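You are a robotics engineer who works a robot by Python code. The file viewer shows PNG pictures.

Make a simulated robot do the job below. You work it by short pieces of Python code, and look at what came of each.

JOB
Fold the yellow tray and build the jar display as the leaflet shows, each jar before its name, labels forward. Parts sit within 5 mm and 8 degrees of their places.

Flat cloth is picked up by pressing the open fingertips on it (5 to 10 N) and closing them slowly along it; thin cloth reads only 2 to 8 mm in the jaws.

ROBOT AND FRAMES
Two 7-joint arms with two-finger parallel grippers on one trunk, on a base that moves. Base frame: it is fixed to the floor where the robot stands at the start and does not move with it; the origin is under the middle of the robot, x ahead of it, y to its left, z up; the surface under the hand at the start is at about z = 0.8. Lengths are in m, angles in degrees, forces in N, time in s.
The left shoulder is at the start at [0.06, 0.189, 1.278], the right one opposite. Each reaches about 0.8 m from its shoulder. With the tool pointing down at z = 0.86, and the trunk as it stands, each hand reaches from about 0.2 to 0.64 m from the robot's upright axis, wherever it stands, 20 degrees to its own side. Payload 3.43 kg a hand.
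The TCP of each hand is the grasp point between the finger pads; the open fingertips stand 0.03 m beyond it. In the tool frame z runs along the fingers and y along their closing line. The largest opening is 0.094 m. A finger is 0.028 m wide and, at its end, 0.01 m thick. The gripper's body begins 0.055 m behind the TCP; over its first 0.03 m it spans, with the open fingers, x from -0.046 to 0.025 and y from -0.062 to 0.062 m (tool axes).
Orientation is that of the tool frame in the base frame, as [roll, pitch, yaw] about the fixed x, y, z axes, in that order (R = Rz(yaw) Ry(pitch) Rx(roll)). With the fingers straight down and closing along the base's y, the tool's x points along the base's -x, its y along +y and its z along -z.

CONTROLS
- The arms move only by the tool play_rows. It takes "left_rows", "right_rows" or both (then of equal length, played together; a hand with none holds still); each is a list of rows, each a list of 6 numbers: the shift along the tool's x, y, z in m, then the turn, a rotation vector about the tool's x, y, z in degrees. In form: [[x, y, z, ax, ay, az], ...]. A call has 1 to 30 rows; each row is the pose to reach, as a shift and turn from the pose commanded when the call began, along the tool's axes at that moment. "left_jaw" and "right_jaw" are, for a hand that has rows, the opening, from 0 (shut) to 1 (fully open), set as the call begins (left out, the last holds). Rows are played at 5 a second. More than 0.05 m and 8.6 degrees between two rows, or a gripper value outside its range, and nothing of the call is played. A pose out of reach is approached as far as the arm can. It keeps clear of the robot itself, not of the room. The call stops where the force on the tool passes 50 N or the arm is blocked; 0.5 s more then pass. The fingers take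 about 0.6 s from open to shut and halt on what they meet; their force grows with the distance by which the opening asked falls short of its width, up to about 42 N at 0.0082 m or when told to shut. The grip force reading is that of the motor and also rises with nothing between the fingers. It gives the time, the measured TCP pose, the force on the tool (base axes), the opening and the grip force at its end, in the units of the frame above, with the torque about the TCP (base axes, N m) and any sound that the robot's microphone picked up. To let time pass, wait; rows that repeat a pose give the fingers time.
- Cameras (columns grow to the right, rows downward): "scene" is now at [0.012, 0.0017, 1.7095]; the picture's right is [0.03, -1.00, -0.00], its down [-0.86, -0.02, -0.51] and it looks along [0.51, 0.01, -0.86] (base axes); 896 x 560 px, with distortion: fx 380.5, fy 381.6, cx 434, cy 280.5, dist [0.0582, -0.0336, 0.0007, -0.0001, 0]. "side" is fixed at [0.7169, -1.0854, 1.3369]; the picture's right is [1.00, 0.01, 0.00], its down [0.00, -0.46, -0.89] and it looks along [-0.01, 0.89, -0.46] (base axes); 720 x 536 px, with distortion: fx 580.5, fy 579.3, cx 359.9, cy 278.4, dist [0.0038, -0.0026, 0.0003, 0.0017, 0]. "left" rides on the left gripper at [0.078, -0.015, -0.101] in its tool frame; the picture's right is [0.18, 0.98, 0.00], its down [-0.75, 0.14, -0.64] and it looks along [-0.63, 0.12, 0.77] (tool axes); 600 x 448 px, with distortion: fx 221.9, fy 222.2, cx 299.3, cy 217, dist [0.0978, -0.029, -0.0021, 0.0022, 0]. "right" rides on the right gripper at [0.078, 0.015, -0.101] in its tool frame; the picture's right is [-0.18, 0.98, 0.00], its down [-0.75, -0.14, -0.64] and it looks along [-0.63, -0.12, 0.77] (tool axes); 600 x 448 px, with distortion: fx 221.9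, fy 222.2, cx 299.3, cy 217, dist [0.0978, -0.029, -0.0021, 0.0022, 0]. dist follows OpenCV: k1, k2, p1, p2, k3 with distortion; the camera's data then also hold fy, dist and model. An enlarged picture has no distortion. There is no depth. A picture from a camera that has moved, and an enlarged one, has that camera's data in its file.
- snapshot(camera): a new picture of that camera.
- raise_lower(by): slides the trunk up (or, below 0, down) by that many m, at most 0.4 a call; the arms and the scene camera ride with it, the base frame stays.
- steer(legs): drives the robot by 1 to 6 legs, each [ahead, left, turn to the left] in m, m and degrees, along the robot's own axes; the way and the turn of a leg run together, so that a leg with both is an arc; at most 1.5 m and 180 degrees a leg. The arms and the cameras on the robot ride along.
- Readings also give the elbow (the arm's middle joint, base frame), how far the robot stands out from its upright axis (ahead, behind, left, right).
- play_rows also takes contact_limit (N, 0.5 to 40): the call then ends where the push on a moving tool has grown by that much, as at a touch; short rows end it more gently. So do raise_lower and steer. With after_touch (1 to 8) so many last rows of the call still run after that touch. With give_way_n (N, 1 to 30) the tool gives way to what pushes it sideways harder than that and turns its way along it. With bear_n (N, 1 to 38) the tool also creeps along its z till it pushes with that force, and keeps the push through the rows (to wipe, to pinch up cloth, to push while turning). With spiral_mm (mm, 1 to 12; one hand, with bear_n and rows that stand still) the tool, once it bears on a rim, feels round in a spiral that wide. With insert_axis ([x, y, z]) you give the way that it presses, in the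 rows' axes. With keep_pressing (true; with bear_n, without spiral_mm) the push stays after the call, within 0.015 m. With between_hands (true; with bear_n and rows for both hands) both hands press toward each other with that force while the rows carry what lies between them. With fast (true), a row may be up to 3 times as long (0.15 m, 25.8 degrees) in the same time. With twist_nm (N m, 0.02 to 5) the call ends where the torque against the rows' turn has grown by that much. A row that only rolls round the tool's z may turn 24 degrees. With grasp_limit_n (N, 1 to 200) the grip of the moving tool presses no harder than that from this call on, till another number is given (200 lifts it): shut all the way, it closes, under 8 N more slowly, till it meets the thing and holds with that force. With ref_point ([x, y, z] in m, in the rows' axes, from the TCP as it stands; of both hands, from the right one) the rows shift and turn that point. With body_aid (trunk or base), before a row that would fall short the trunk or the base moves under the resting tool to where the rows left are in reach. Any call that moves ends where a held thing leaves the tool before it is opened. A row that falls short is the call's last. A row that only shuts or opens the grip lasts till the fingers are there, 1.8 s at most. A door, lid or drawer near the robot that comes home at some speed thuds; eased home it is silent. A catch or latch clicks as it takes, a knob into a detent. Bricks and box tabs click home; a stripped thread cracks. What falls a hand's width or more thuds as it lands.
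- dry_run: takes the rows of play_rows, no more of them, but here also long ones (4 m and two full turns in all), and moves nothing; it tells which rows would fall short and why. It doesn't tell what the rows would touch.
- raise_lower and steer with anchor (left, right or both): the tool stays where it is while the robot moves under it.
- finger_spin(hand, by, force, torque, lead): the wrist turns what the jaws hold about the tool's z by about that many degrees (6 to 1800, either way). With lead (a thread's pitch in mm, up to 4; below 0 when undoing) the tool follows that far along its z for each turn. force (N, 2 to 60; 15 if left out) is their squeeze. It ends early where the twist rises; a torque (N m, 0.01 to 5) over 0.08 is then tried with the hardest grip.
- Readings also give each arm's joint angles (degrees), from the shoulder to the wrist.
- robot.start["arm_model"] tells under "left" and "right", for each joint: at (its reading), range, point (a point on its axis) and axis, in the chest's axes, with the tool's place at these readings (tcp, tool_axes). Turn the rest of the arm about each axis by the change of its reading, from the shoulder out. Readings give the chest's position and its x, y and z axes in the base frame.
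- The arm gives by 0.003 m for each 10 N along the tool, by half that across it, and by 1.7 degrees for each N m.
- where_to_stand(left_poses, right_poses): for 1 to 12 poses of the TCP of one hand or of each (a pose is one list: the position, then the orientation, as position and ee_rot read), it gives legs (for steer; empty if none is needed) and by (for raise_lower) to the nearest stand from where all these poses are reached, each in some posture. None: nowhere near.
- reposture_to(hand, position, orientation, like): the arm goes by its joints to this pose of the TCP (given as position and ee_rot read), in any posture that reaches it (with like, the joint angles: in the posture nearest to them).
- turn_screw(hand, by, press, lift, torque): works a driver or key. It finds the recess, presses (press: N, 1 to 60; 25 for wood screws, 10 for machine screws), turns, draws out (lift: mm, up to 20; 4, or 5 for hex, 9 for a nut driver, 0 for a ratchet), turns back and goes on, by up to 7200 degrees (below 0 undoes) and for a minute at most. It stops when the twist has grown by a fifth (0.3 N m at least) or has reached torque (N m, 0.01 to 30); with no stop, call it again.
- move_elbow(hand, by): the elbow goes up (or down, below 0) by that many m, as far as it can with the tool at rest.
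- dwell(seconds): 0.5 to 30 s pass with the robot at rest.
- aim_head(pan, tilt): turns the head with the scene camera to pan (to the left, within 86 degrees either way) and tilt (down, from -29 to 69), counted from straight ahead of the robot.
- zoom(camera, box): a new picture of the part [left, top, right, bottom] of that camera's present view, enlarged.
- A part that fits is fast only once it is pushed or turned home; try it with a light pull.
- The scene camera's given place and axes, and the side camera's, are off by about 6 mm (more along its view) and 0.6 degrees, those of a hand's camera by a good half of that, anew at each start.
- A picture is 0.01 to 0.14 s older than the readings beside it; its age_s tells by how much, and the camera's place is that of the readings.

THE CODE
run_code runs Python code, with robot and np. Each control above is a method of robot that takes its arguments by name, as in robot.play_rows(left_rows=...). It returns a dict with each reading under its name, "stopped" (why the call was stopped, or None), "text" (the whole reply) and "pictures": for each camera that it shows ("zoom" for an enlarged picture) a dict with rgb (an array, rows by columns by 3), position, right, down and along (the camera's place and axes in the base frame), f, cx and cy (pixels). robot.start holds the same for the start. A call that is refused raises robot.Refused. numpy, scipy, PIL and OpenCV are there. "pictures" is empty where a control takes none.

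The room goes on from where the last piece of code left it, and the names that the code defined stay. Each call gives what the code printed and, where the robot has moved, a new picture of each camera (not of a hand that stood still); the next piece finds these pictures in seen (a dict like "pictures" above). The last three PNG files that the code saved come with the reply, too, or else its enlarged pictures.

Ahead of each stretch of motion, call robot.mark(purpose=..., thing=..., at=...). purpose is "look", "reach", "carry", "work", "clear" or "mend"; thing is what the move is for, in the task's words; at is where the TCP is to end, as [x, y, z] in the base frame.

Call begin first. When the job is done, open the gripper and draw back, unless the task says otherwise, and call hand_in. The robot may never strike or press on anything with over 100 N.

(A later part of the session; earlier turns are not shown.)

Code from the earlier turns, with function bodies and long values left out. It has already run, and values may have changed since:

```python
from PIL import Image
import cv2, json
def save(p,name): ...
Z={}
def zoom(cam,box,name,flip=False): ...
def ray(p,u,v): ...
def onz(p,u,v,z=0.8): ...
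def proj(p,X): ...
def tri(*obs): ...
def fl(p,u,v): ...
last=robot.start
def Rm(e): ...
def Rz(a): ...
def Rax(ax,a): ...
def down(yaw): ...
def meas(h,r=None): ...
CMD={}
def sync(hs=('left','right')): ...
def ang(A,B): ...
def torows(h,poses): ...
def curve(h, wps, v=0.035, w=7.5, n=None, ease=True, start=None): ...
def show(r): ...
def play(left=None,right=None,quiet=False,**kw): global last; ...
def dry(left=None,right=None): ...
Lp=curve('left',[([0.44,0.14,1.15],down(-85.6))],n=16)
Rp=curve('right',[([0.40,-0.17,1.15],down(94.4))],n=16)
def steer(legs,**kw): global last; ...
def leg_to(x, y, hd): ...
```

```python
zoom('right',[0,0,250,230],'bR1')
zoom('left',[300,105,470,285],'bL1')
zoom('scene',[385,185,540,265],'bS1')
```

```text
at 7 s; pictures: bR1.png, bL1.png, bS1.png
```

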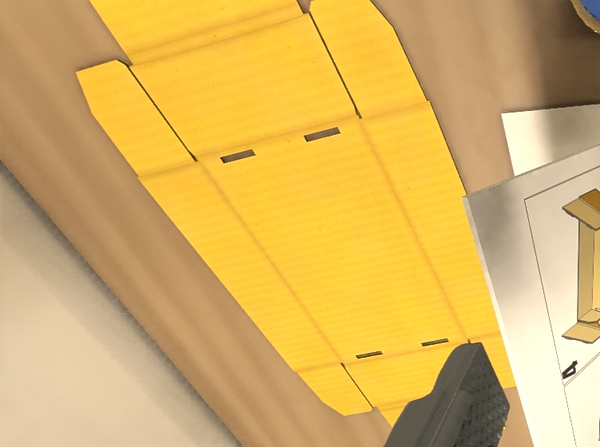

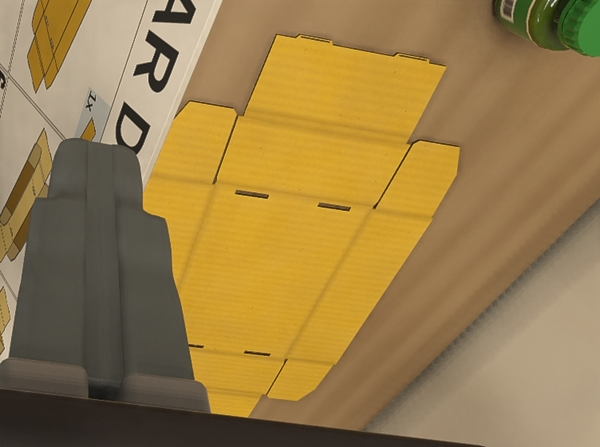

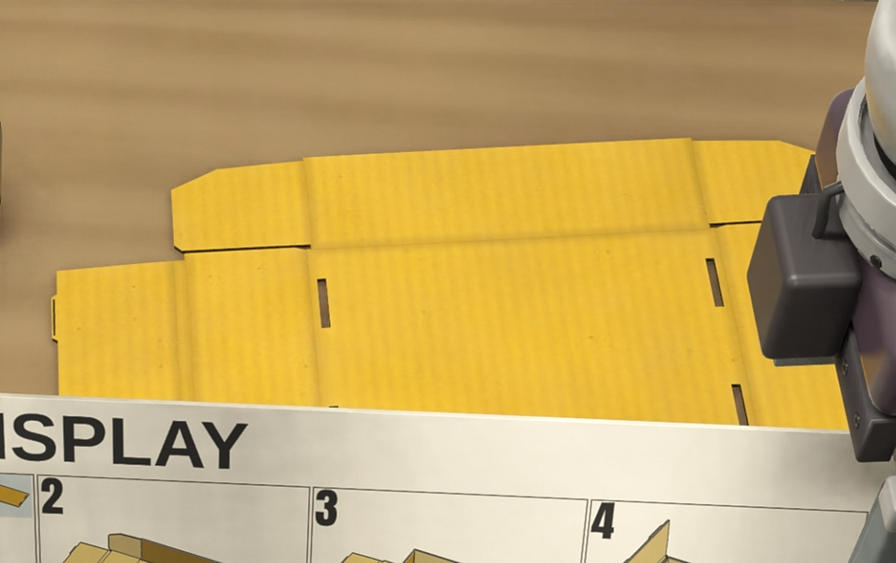

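```python
zoom('scene',[460,328,520,364],'above')
zoom('scene',[392,295,482,332],'s67')
def rect(p,O,ex,ey,xr,yr,res=0.0005):
    # picture columns along ex, rows along -ey
    xs=np.arange(xr[0],xr[1],res); ys=np.arange(yr[1],yr[0],-res)
    XX,YY=np.meshgrid(xs,ys); P=np.array(O)+XX[...,None]*np.array(ex)+YY[...,None]*np.array(ey)
    uv=proj(p,P.reshape(-1,3)).reshape(*XX.shape,2).astype(np.float32)
    return cv2.remap(p['rgb'],uv[...,0],uv[...,1],cv2.INTER_CUBIC)
def grid(im,xr,yr,res=0.0005,step=0.02):
    im=im.copy()
    for x in np.arange(np.ceil(xr[0]/step)*step,xr[1],step):
        u=int(round((x-xr[0])/res)); cv2.line(im,(u,0),(u,8),(255,0,0),1); cv2.putText(im,'%d'%round(x*1000),(u-10,20),0,0.33,(255,0,0),1)
    for y in np.arange(np.ceil(yr[0]/step)*step,yr[1],step):
        v=int(round((yr[1]-y)/res)); cv2.line(im,(0,v),(8,v),(255,0,0),1); cv2.putText(im,'%d'%round(y*1000),(10,v+4),0,0.33,(255,0,0),1)
    return im
C=np.array([0.779,-0.417,0.8]); TH=14.4
eX=Rz(TH)[:,0]; eY=Rz(TH)[:,1]; eZ=np.array([0,0,1.])
def T(X,Y,z=0): return C+X*eX+Y*eY+z*eZ
def toT(p): d=np.array(p)-C; return np.array([d@eX,d@eY,d[2]])
def topview(p,z=0.003,xr=(-0.27,0.27),yr=(-0.16,0.16),res=0.0005): return grid(rect(p,T(0,0,z),-eY,eX,xr,yr,res),xr,yr,res)
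zs=zoom('side',[280,295,560,536],'tmp')
Image.fromarray(np.vstack([topview(zs),topview(Z['bR1'])])).save('a.png')
Image.fromarray(np.vstack([topview(Z['bS1']),topview(Z['bL1'])])).save('b.png')
Image.fromarray(Z['above']['rgb']).save('c.png')
```

```text
at 7 s; pictures: a.png, b.png, c.png
```

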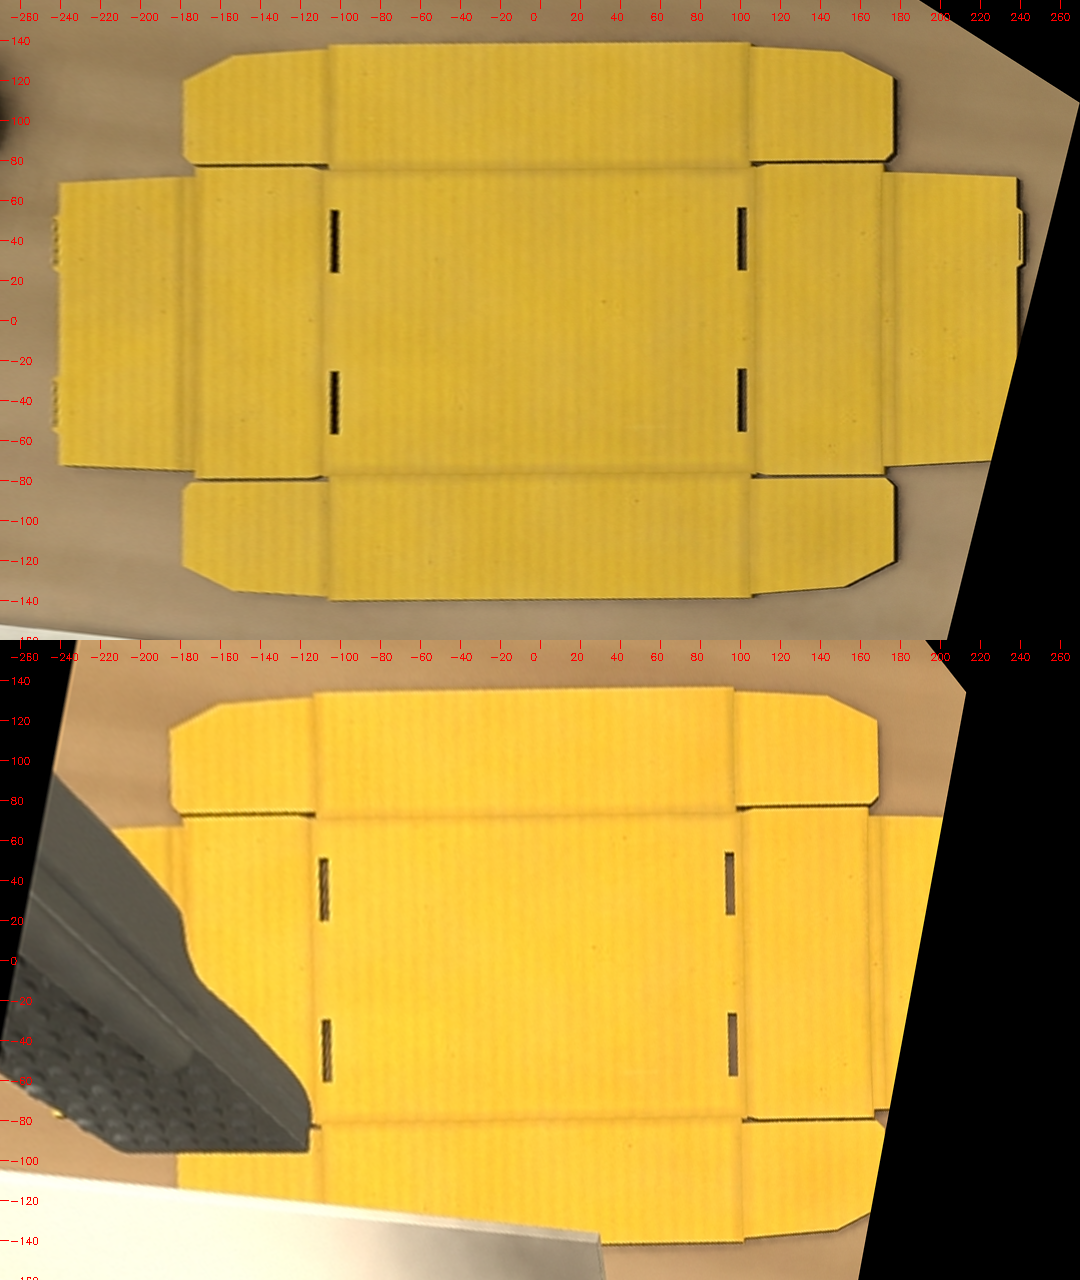

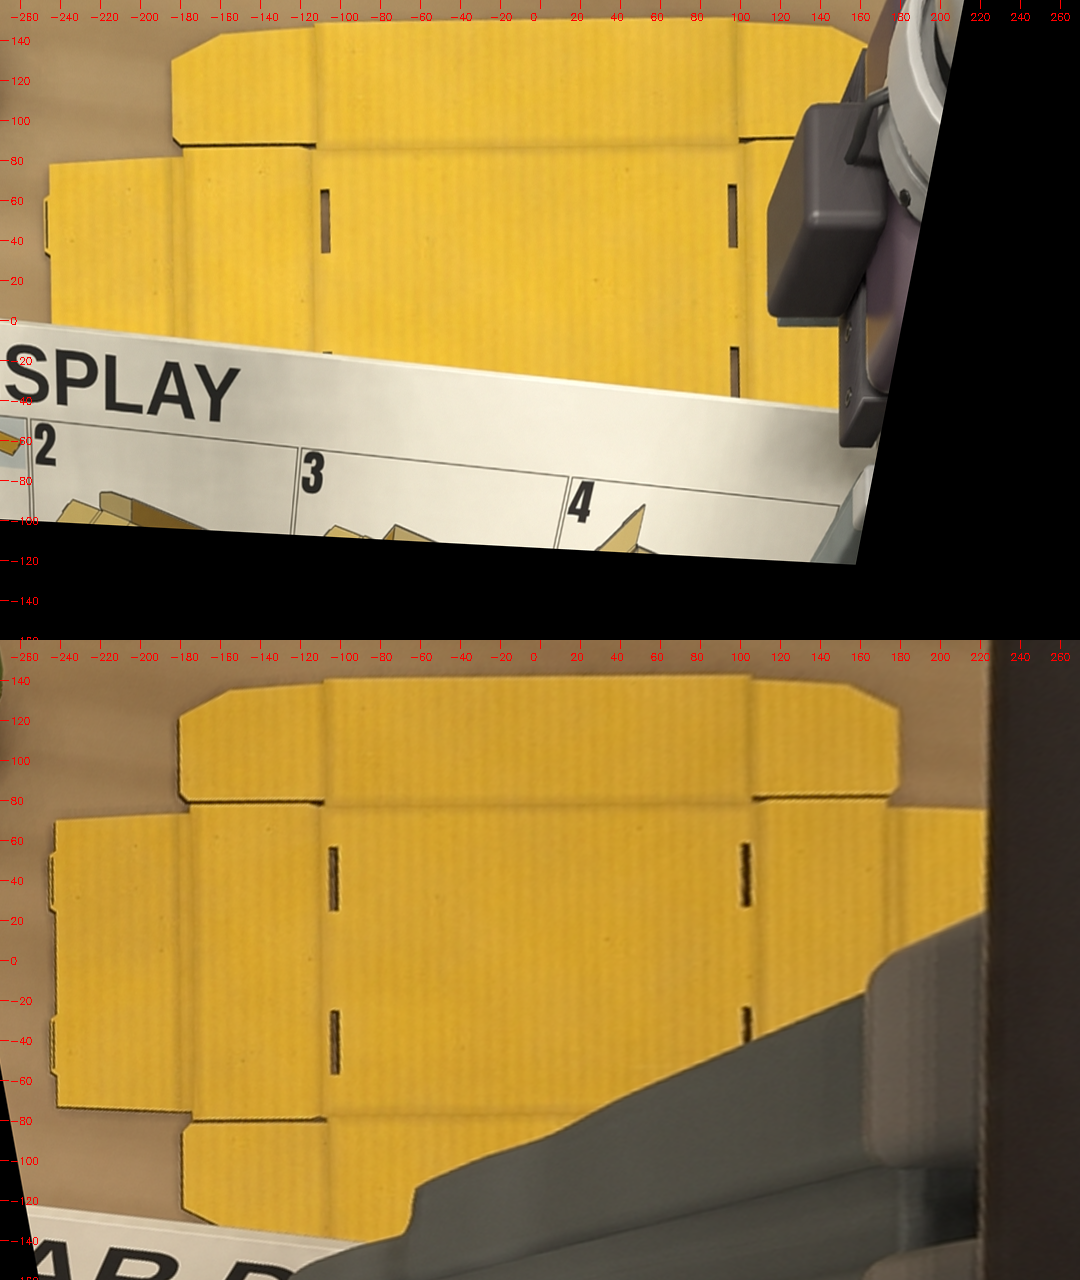

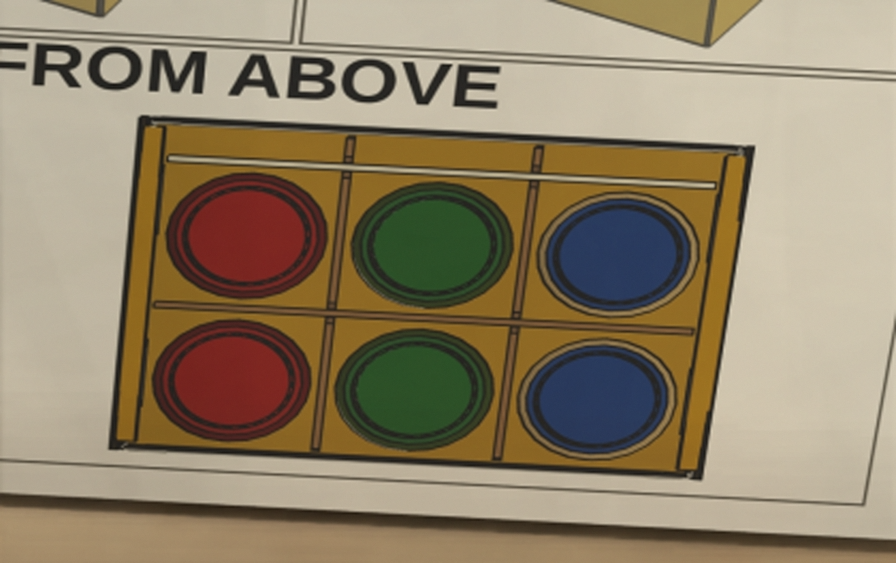

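```python
steer([leg_to(0.33,-0.455,10)],contact_limit=15) if False else steer([leg_to(0.33,-0.455,10)])
print(last['text'])
```

```text
t 9.2 stopped: None
  left [ 0.7437 -0.2494  1.1503] [-180.0, -0.2, 103.4] F [-0.2, -0.6, 0.6] T [0.01, 0.02, 0.07] open 0.0001 grip 32.8
  right [ 0.7522 -0.5617  1.15  ] [179.7, 0.2, -76.3] F [0.2, 0.4, -0.2] T [0.02, -0.03, -0.01] open 0.0942 grip 0.0
[0.3317, -0.4577, 8.9]
t: 9.2
left_position: [0.7437, -0.2494, 1.1503]
left_ee_rot: [-180.0, -0.2, 103.4]
left_wrist_force: [-0.2, -0.6, 0.6]
left_ft_torque: [0.01, 0.02, 0.07]
left_opening: 0.0001
left_finger_force: 32.8
left_joint angles: [-7.5, 19.9, 15.3, 103.3, -0.3, 41.2, -78.0]
left_elbow: [0.5315, -0.2591, 1.5374]
right_position: [0.7522, -0.5617, 1.15]
right_ee_rot: [179.7, 0.2, -76.3]
right_wrist_force: [0.2, 0.4, -0.2]
right_ft_torque: [0.02, -0.03, -0.01]
right_opening: 0.0942
right_finger_force: 0.0
right_joint angles: [-3.4, 6.3, 29.6, 104.7, 0.2, 39.4, -91.3]
right_elbow: [0.5562, -0.6044, 1.5408]
trunk travel left (down, up): [-0.85, 0.14]
robot x, y, heading: [0.3317, -0.4577, 8.9]
stands out: [0.49, 0.262, 0.266, 0.274]
chest position: [0.3366, -0.4573, 1.2779]
chest axes: [[0.9872, 0.1594, -0.0029], [-0.1594, 0.9872, 0.0004], [0.0029, 0.0, 1.0]]
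head pan, tilt: [1.5, 59.6]
at 9 s; pictures: scene, right, left, side
```

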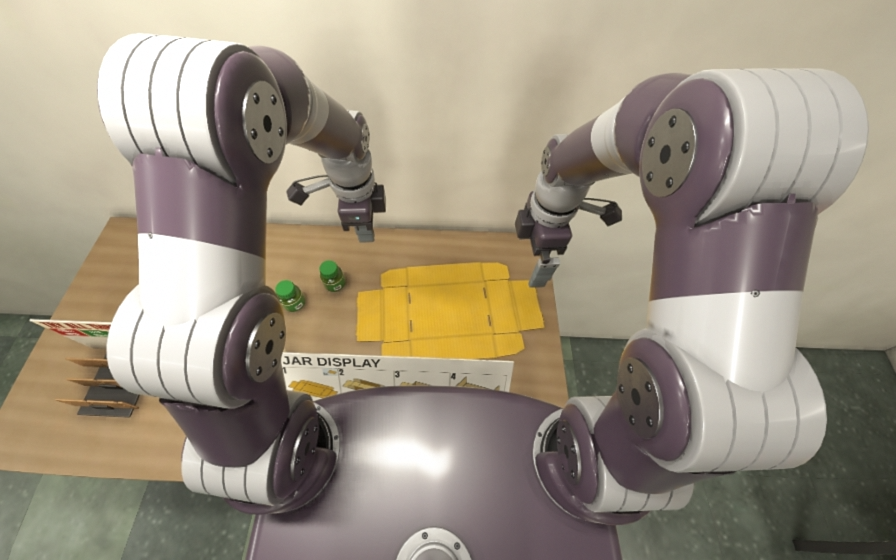

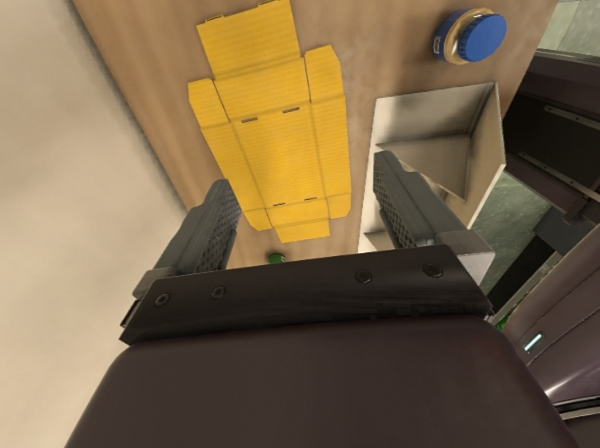

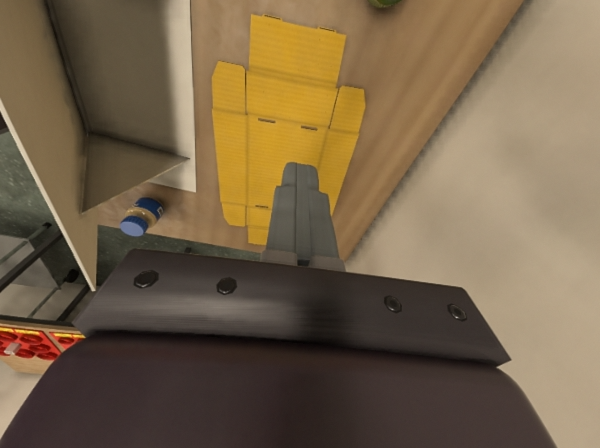

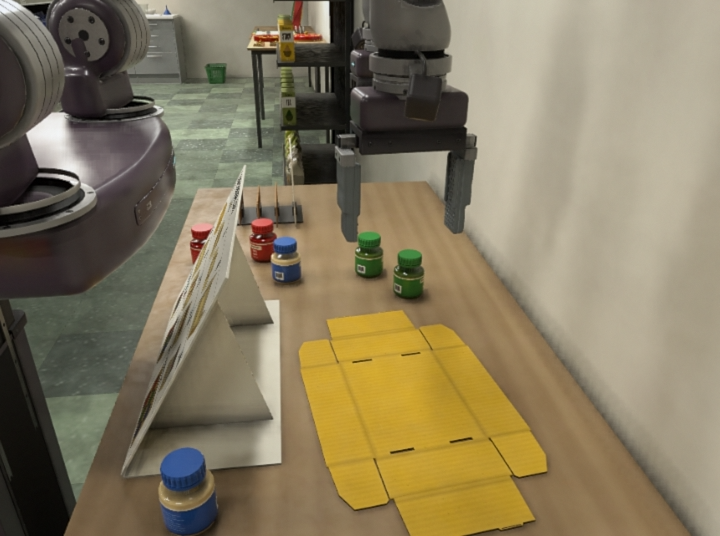

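```python
S2=dict(seen); R2=last
z=zoom('side',[325,130,485,250],'a')
p,R=meas('right')
for s in (-1,1):
    for xx in (-0.014,0.014):
        print(s,xx,proj(z,p+R@np.array([xx,s*0.047,0.03])))
zr=zoom('right',[175,0,375,250],'bR2'); zl=zoom('left',[195,0,385,255],'bL2'); zc=zoom('scene',[345,250,555,370],'bS2')
TH=15.0; eX=Rz(TH)[:,0]; eY=Rz(TH)[:,1]
Image.fromarray(np.vstack([topview(zr),topview(zl)])).save('b.png')
Image.fromarray(topview(zc)).save('c.png')
Image.fromarray(z['rgb']).save('d.png')
```

```text
-1 -0.014 [[523.9618 419.274 ]]
-1 0.014 [[569.3479 466.4698]]
1 -0.014 [[115.853  453.6235]]
1 0.014 [[144.6438 504.0318]]
at 9 s; pictures: b.png, c.png, d.png
```

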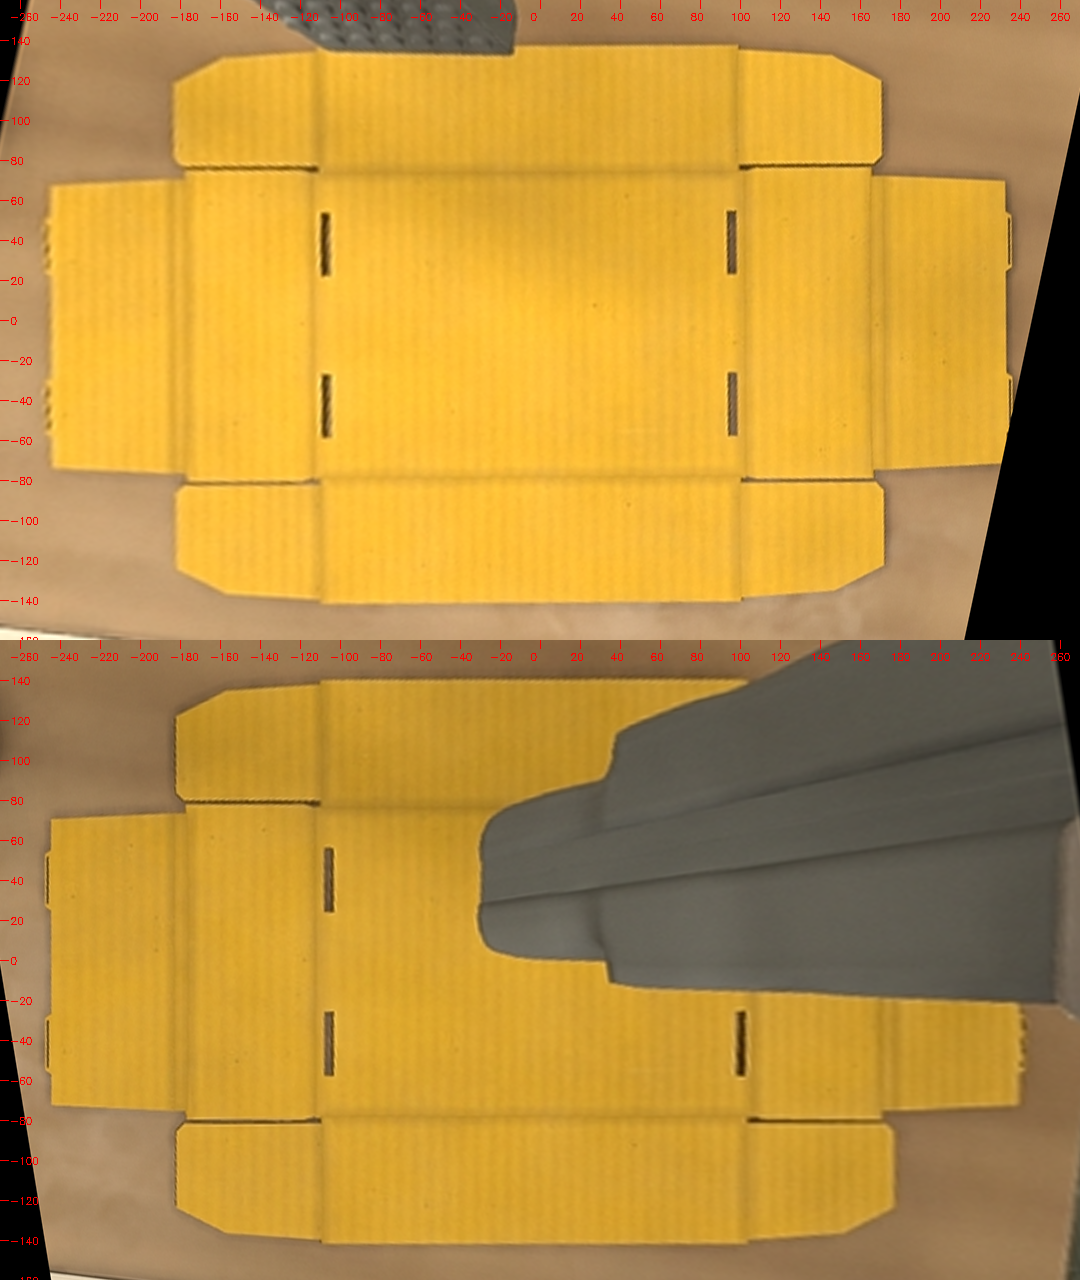

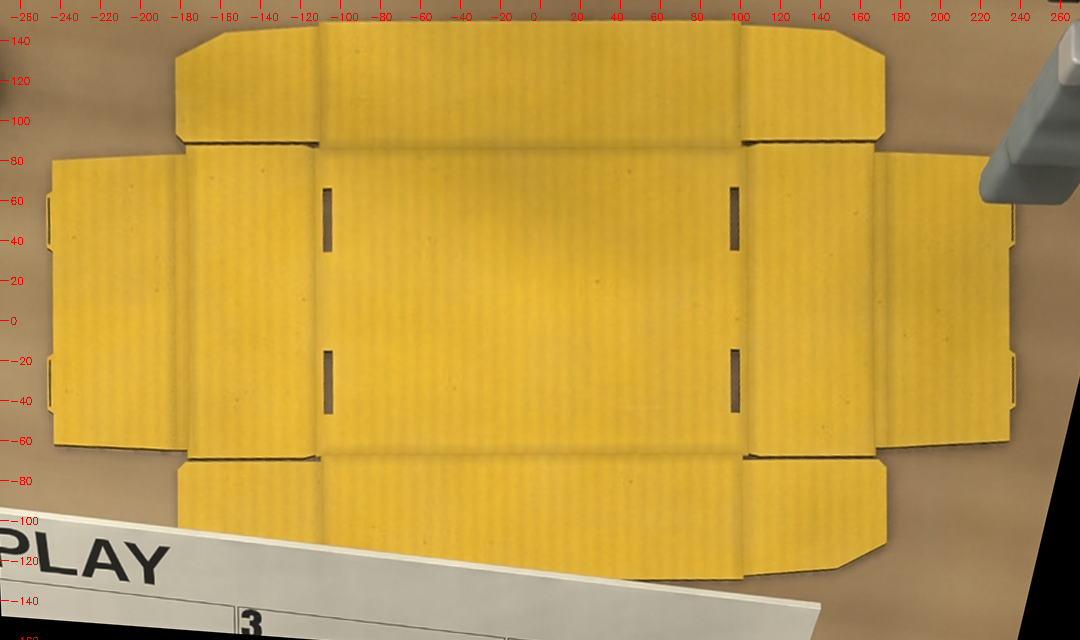

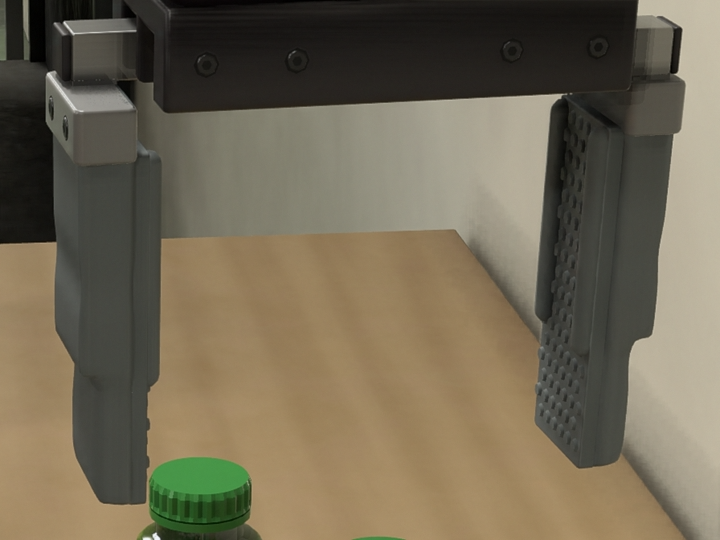

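```python
C=C-0.001*eX+0.004*eY; TH=15.1; eX=Rz(TH)[:,0]; eY=Rz(TH)[:,1]
def at_tip(pt,R,off=(0,0,0.03)): return (np.array(pt)-R@np.array(off),R)
RL0=down(TH-90); RR0=down(TH+90)
RLh=Rax(eX,-20)@RL0      # top leans to +Y
RRn=Rax(eY,-2.5)@RR0     # near finger lower
print(RLh[:,2]@eY, (RRn@np.array([0,1,0]))[2])
pl=at_tip(T(0,0.035,0.012),RLh); pr=at_tip(T(-0.1435,-0.055,0.012),RRn,(0,0.047,0.03))
Lp=curve('left',[(pl[0]+[0,0,0.10]+0.02*eY,RLh),pl],n=13)
Rp=curve('right',[(pr[0]+[0,0,0.10]+0.005*eX,RRn),pr],n=13)
dry(Lp,Rp)
robot.mark(purpose='reach',thing='yellow tray',at=list(pr[0]))
play(Lp,Rp)
print(pl[0],pr[0])
def tip(h,off=(0,0,0.03)):
    p,R=meas(h); return toT(p+R@np.array(off))*1000
print(tip('left'),tip('right',(0,0.047,0.03)))
```

```text
-0.3420201433256687 -0.043619387365336
every row is in reach
t 12.8 stopped: None
  left [ 0.7651 -0.3686  0.8428] [180.0, 19.8, 105.3] F [-0.6, 1.2, 0.1] T [-0.03, 0.02, -0.02] open 0.0001 grip 32.4
  right [ 0.6984 -0.492   0.8472] [-177.4, -0.2, -74.9] F [0.0, -0.1, 0.7] T [-0.01, 0.0, 0.03] open 0.0942 grip 0.0
  > left joints allow a turn about the tool's z of: [70.0, -330.0]
  > right joints allow a turn about the tool's z of: [240.0, -250.0]
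[ 0.7652 -0.3697  0.8402] [ 0.6969 -0.492   0.844 ]
[ 0.2168 36.1861 14.5736] [-141.9526  -55.5276   15.099 ]
at 13 s; pictures: scene, right, left, side
```

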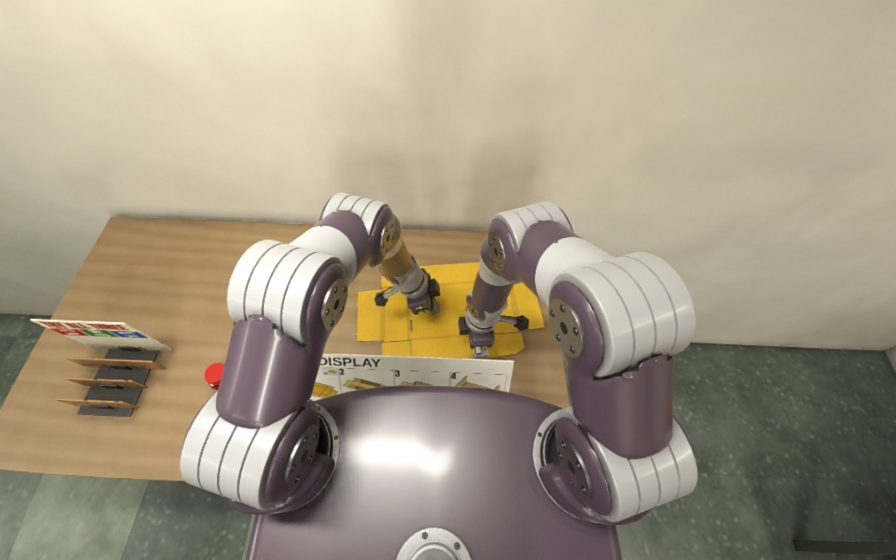

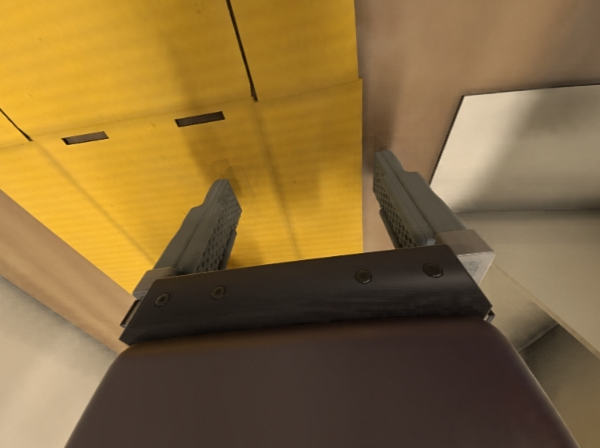

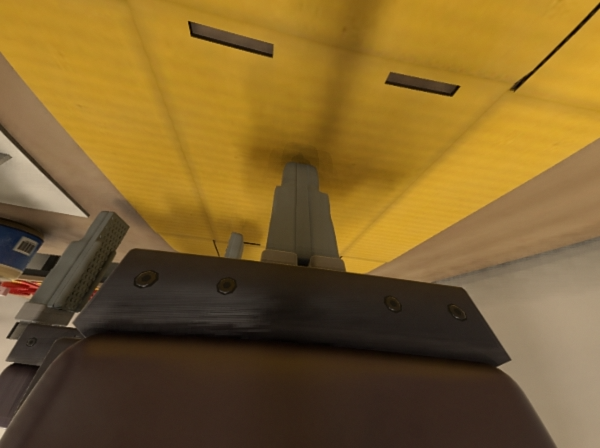

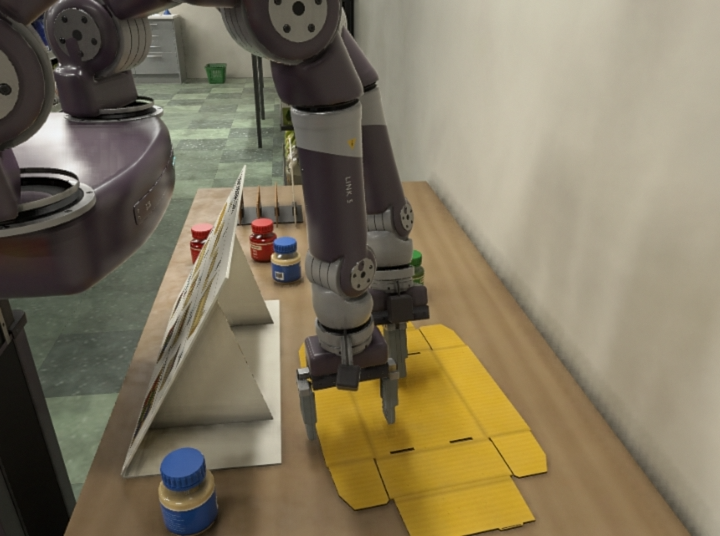

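```python
sync()
robot.mark(purpose='work',thing='yellow tray',at=list(CMD['left'][0]-[0,0,0.008]))
p,R=CMD['left']
r=play(left=[(p-[0,0,0.004],R)]+[(p-[0,0,0.005],R)]*6,bear_n=15,keep_pressing=True,insert_axis=list(map(float,R.T@np.array([0,0,-1.]))))
print(tip('left'))
print(r['text'])
Image.fromarray(topview(seen['right'],xr=(-0.05,0.2),yr=(-0.17,0.03),res=0.0003)).save('a.png')
```

```text
t 14.4 stopped: None
  left [ 0.7642 -0.3695  0.8356] [180.0, 20.1, 105.2] F [-2.2, -0.5, 14.8] T [0.04, 0.1, 0.01] open 0.0001 grip 33.3
  right [ 0.698  -0.4928  0.8461] [-177.4, -0.2, -74.9] F [-0.7, 0.6, 0.2] T [-0.02, 0.01, 0.03] open 0.0942 grip 0.0
  > left joints allow a turn about the tool's z of: [70.0, -330.0]
[-0.904  35.4039  7.4272]
t: 14.4
left_position: [0.7642, -0.3695, 0.8356]
left_ee_rot: [180.0, 20.1, 105.2]
left_wrist_force: [-2.2, -0.5, 14.8]
left_mean force: [-2.42, -0.66, 17.19]
left_still pressing with: 15
left_ft_torque: [0.04, 0.1, 0.01]
left_opening: 0.0001
left_finger_force: 33.3
left_joint angles: [-15.0, 59.7, 47.0, 57.5, 67.0, 20.3, -133.3]
left_elbow: [0.6372, -0.2878, 1.2785]
right_position: [0.698, -0.4928, 0.8461]
right_ee_rot: [-177.4, -0.2, -74.9]
right_wrist_force: [-0.7, 0.6, 0.2]
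right_mean force: [0.12, -0.05, 0.07]
right_ft_torque: [-0.02, 0.01, 0.03]
right_opening: 0.0942
right_finger_force: 0.0
right_joint angles: [-18.5, 40.6, 66.6, 68.0, -18.9, 2.4, -58.6]
right_elbow: [0.6357, -0.5195, 1.3188]
left joints allow a turn about the tool's z of: [70.0, -330.0]
trunk travel left (down, up): [-0.85, 0.14]
robot x, y, heading: [0.3316, -0.4576, 8.9]
stands out: [0.49, 0.263, 0.269, 0.272]
chest position: [0.3321, -0.4584, 1.2779]
chest axes: [[0.9872, 0.1594, -0.0004], [-0.1594, 0.9872, 0.0001], [0.0004, 0.0, 1.0]]
head pan, tilt: [1.5, 59.6]
at 14 s; pictures: scene, left, side, a.png
```

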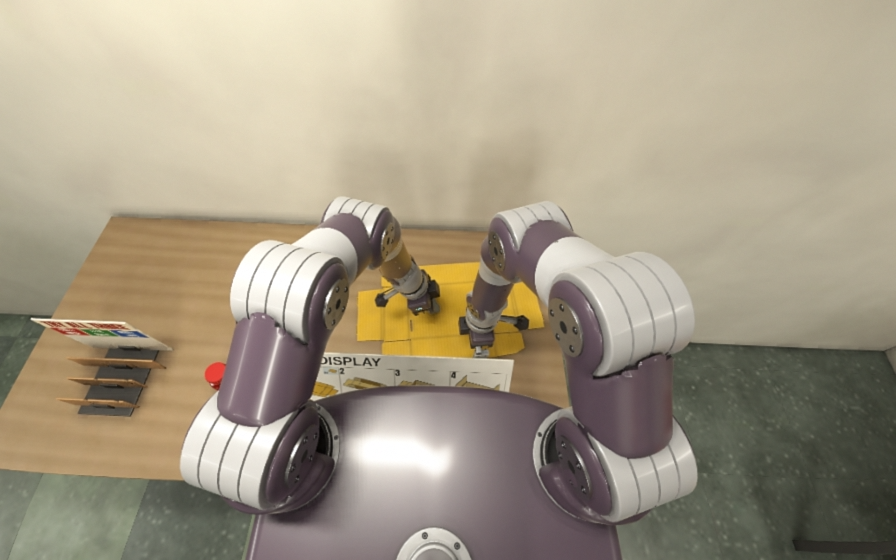

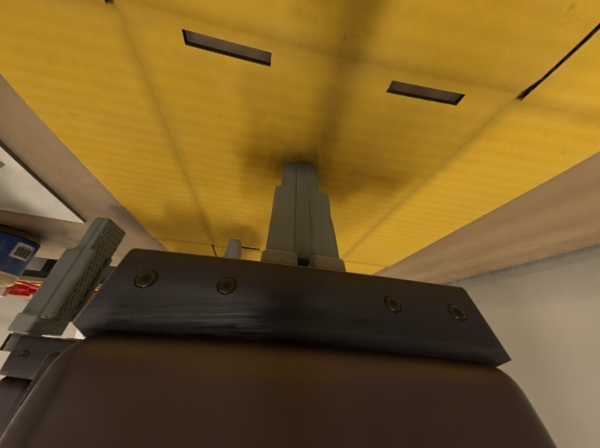

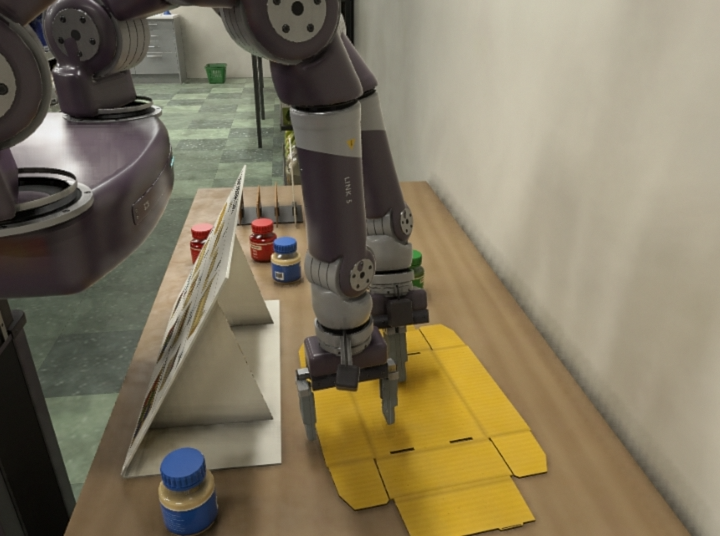

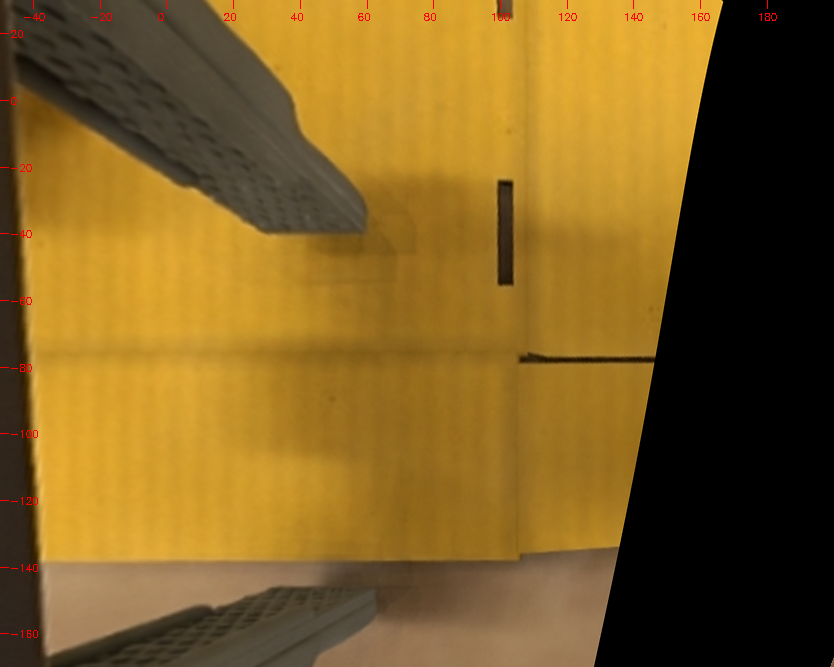

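```python
NEAR=(0,0.047,0.03); FAR=(0,-0.047,0.03)
sync(['right']); p,R=CMD['right']; print(tip('right',NEAR))
robot.mark(purpose='reach',thing='yellow tray',at=list(p-[0,0,0.014]))
zs_=[0.005,0.009,0.0115,0.0125,0.0132,0.0139,0.0146,0.0153,0.016,0.0167]
r=play(right=[(p-[0,0,d],R) for d in zs_],contact_limit=2)
print(tip('right',NEAR),tip('right',FAR))
zoom('side',[280,380,400,470],'a')
```

```text
[-142.5472  -56.1958   13.999 ]
t 16.1 stopped: stopped in row 6 (right hand): the force on the tool changed by as much as was asked; the commanded pose now lies on the row's line, as far along as the tool got
  left [ 0.7642 -0.3695  0.8356] [180.0, 20.1, 105.2] F [-2.4, 0.2, 13.8] T [0.0, 0.08, 0.0] open 0.0001 grip 32.8
  right [ 0.6976 -0.4924  0.8316] [-177.4, -0.2, -74.9] F [0.4, -0.3, -0.1] T [0.0, 0.02, 0.01] open 0.0942 grip 0.1
  > right joints allow a turn about the tool's z of: [250.0, -250.0]
  > stopped in row 6 (right hand): the force on the tool changed by as much as was asked; the commanded pose now lies on the row's line, as far along as the tool got
[-142.8292  -55.7054   -0.501 ] [-48.926  -55.6905   3.7631]
at 16 s; pictures: scene, right, side, a.png
```

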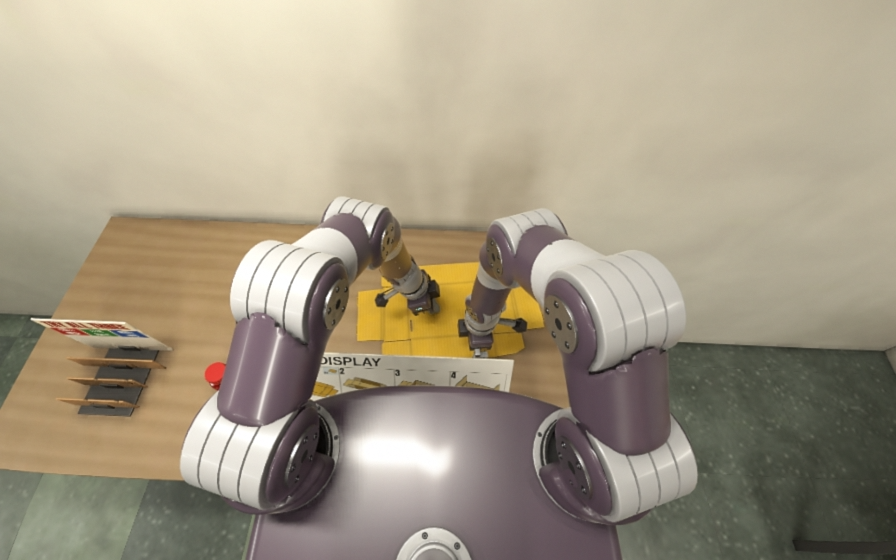

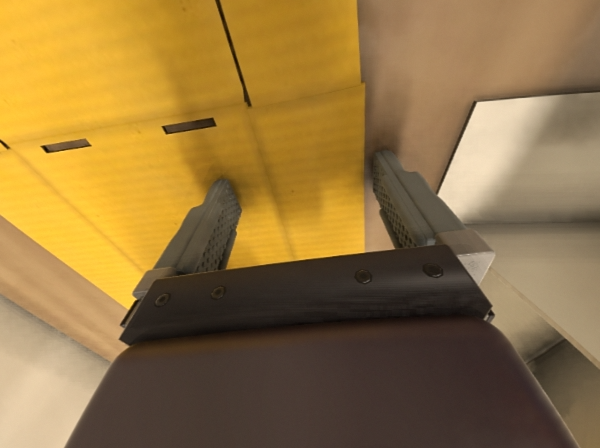

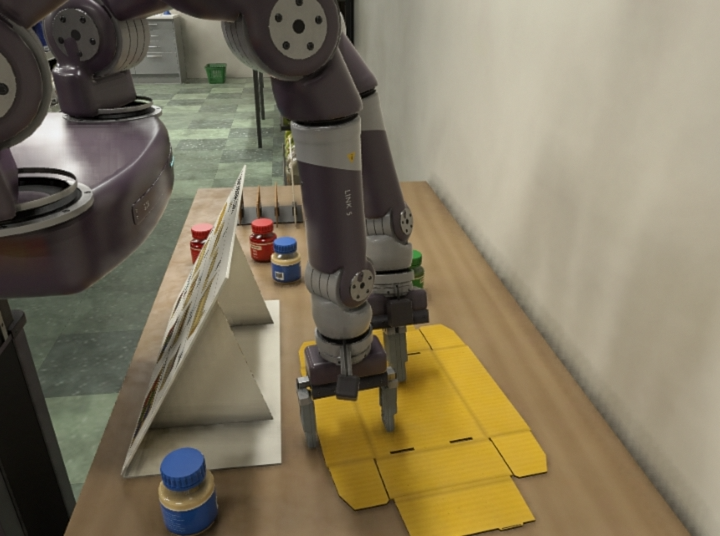

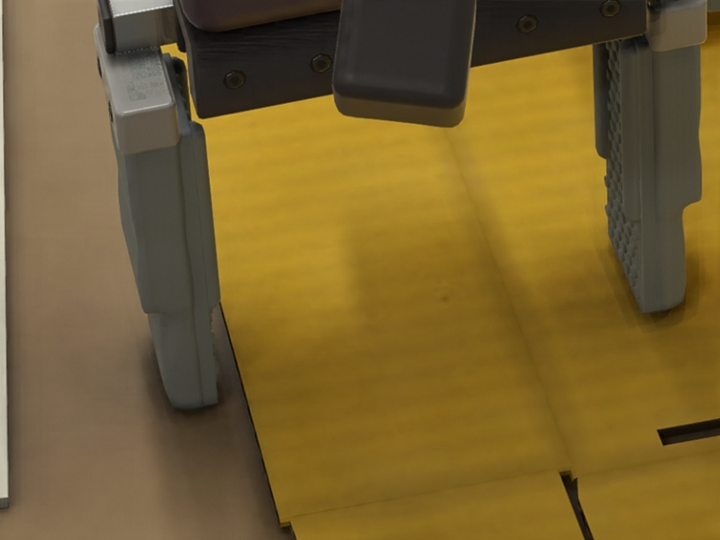

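```python
p,R=CMD['right']
robot.mark(purpose='work',thing='yellow tray',at=list(p+0.005*eX))
r=play(right=[(p+d*eX+[0,0,0.0001],R) for d in [0.002,0.0035,0.0043,0.005,0.0057,0.0064,0.0071,0.0078]],contact_limit=4)
print(tip('right',NEAR),tip('left'))
zoom('side',[290,410,350,455],'a')
```

```text
t 17.0 stopped: stopped in row 2 (right hand): the force on the tool changed by as much as was asked; the commanded pose now lies on the row's line, as far along as the tool got
  left [ 0.7642 -0.3695  0.8356] [180.0, 20.1, 105.2] F [-2.2, 1.0, 13.9] T [0.03, 0.12, 0.01] open 0.0001 grip 32.5
  right [ 0.6976 -0.49    0.8327] [-177.4, -0.2, -74.9] F [1.0, -0.1, 1.0] T [-0.01, 0.04, 0.01] open 0.0941 grip 0.1
  > right joints allow a turn about the tool's z of: [250.0, -250.0]
  > stopped in row 2 (right hand): the force on the tool changed by as much as was asked; the commanded pose now lies on the row's line, as far along as the tool got
[-142.204   -53.3882    0.599 ] [-0.904  35.4039  7.4272]
at 17 s; pictures: scene, side, a.png
```

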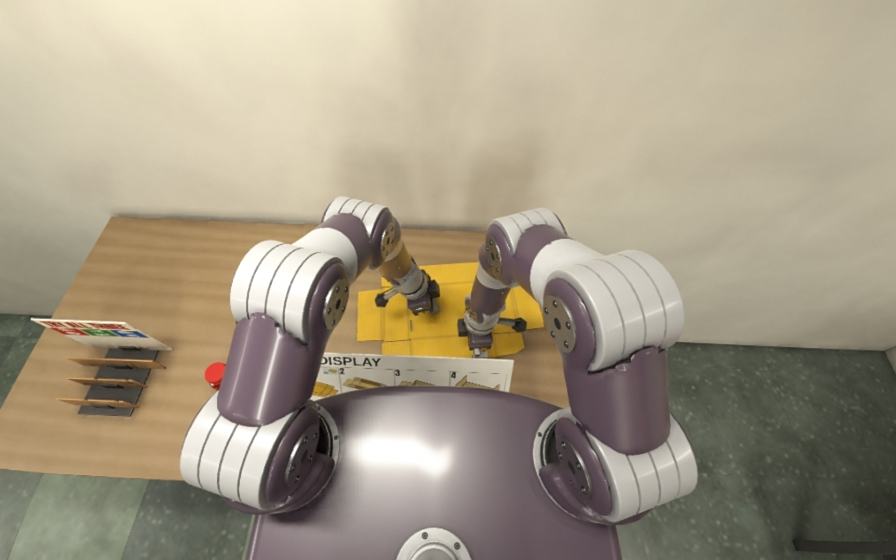

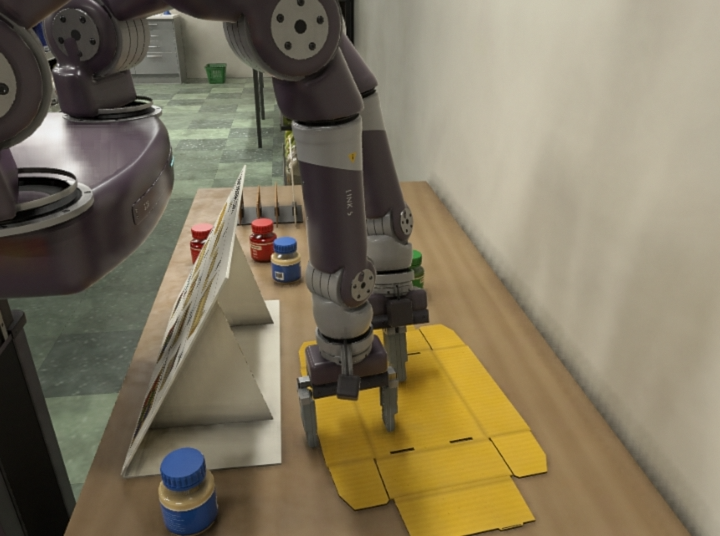

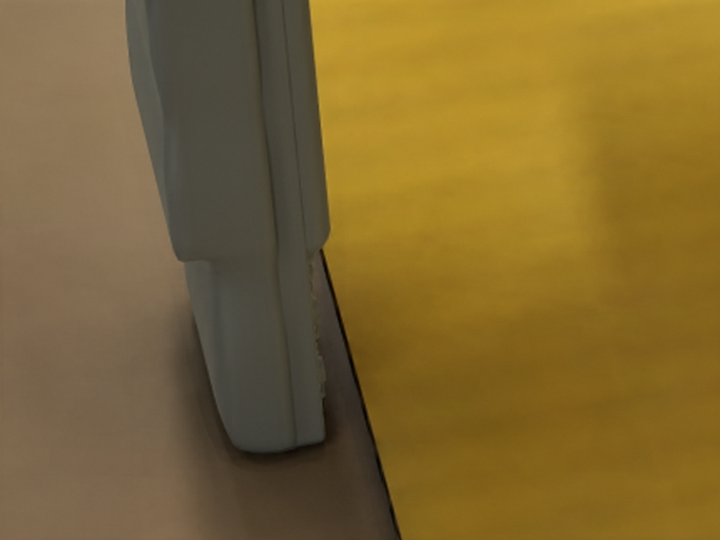

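```python
sync(['right']); p,R=CMD['right']
q=p+0.0052*eX-[0,0,0.0006]
r=play(right=[(p+0.0025*eX-[0,0,0.0003],R),(p+0.0042*eX-[0,0,0.0006],R),(q,R),(q,R),(q,R)])
print(tip('right',NEAR),tip('left'),r['right_mean force'],r['right_joint angles'])
zoom('side',[290,410,350,455],'a')
```

```text
t 18.1 stopped: None
  left [ 0.7642 -0.3695  0.8356] [180.0, 20.1, 105.2] F [-2.1, -0.6, 14.5] T [0.03, 0.1, 0.04] open 0.0001 grip 32.2
  right [ 0.7021 -0.4887  0.8336] [-177.4, -0.2, -74.9] F [-0.3, 0.4, 0.2] T [0.01, -0.01, -0.02] open 0.0942 grip 0.0
  > right joints allow a turn about the tool's z of: [240.0, -250.0]
[-137.5207  -53.3054    1.499 ] [-0.904  35.4039  7.4272] [0.02, 0.03, -0.49] [-18.7, 44.7, 64.6, 65.9, -18.6, 2.4, -58.7]
at 18 s; pictures: scene, right, side, a.png
```

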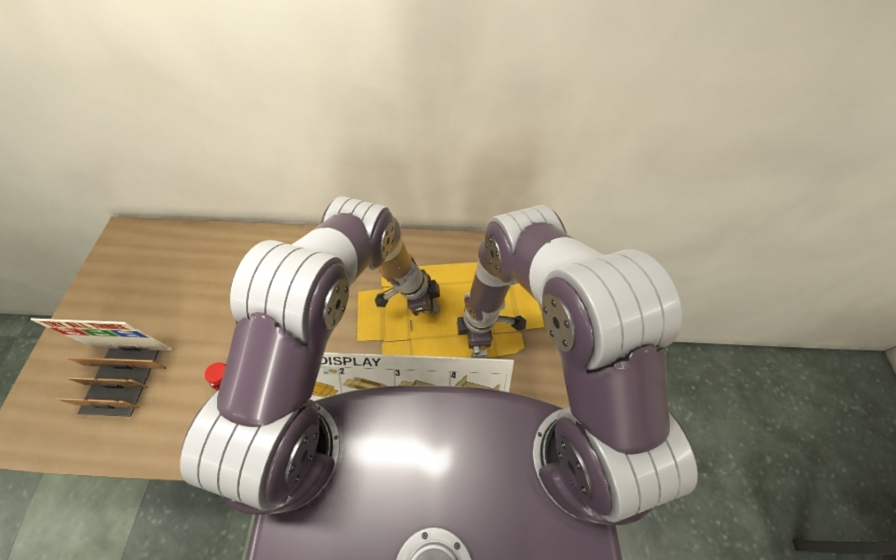

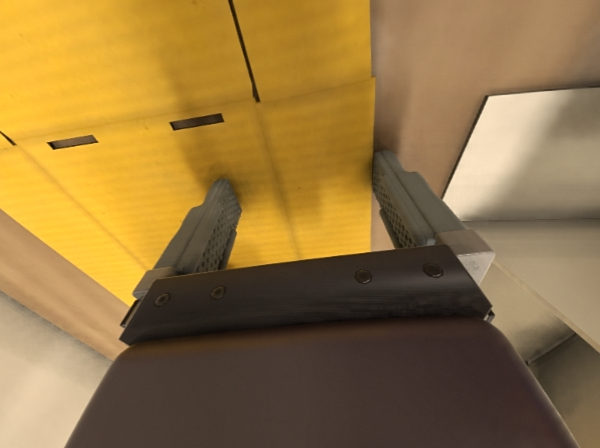

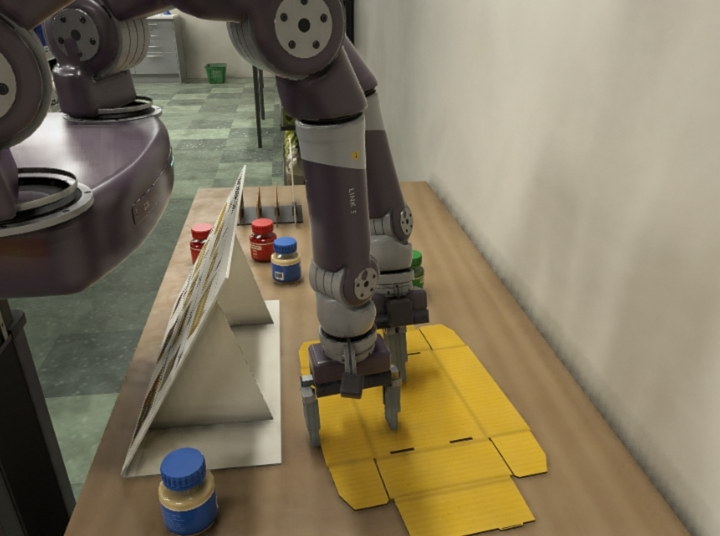

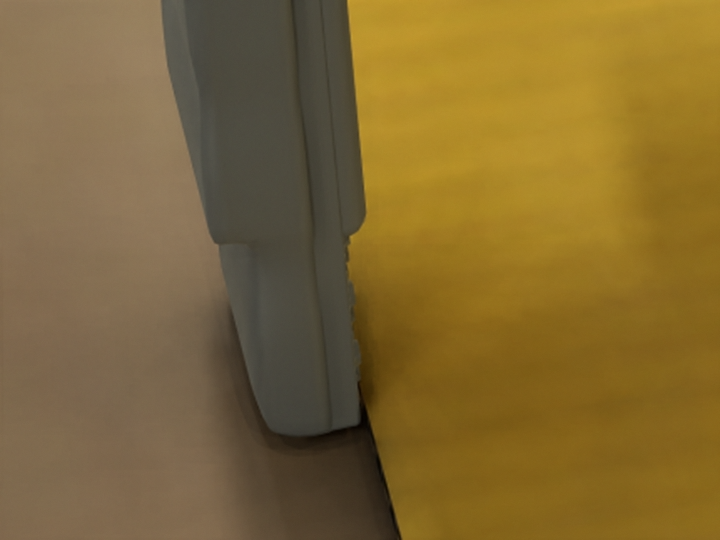

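```python
p,R=CMD['right']
q1=p-[0,0,0.0020]; q=q1+0.0018*eX
r=play(right=[(q1,R),(q1+0.0008*eX,R),(q,R),(q,R),(q,R)])
def FT(h,r=None):
    r=r or last; F=np.array(r.get(h+'_mean force',r[h+'_wrist_force'])); return np.array([F@eX,F@eY,F[2]])
print(tip('right',NEAR),tip('left'),FT('right'),FT('left'),r['right_joint angles'])
zoom('side',[290,410,350,455],'a')
```

```text
t 19.2 stopped: None
  left [ 0.7642 -0.3695  0.8356] [179.9, 20.1, 105.2] F [-1.6, -0.4, 13.8] T [0.03, 0.09, -0.01] open 0.0001 grip 32.8
  right [ 0.703  -0.4898  0.8325] [-177.7, -0.2, -74.7] F [-0.4, -0.1, 4.6] T [-0.02, 0.28, 0.04] open 0.0942 grip 0.0
  > right joints allow a turn about the tool's z of: [240.0, -250.0]
[-137.1051  -54.7607    0.6382] [-0.8517 35.404   7.4272] [-1.0352  0.4243  3.73  ] [-2.3245  0.7515 13.66  ] [-18.6, 46.4, 61.9, 67.5, -17.8, 2.1, -59.6]
at 19 s; pictures: scene, side, a.png
```

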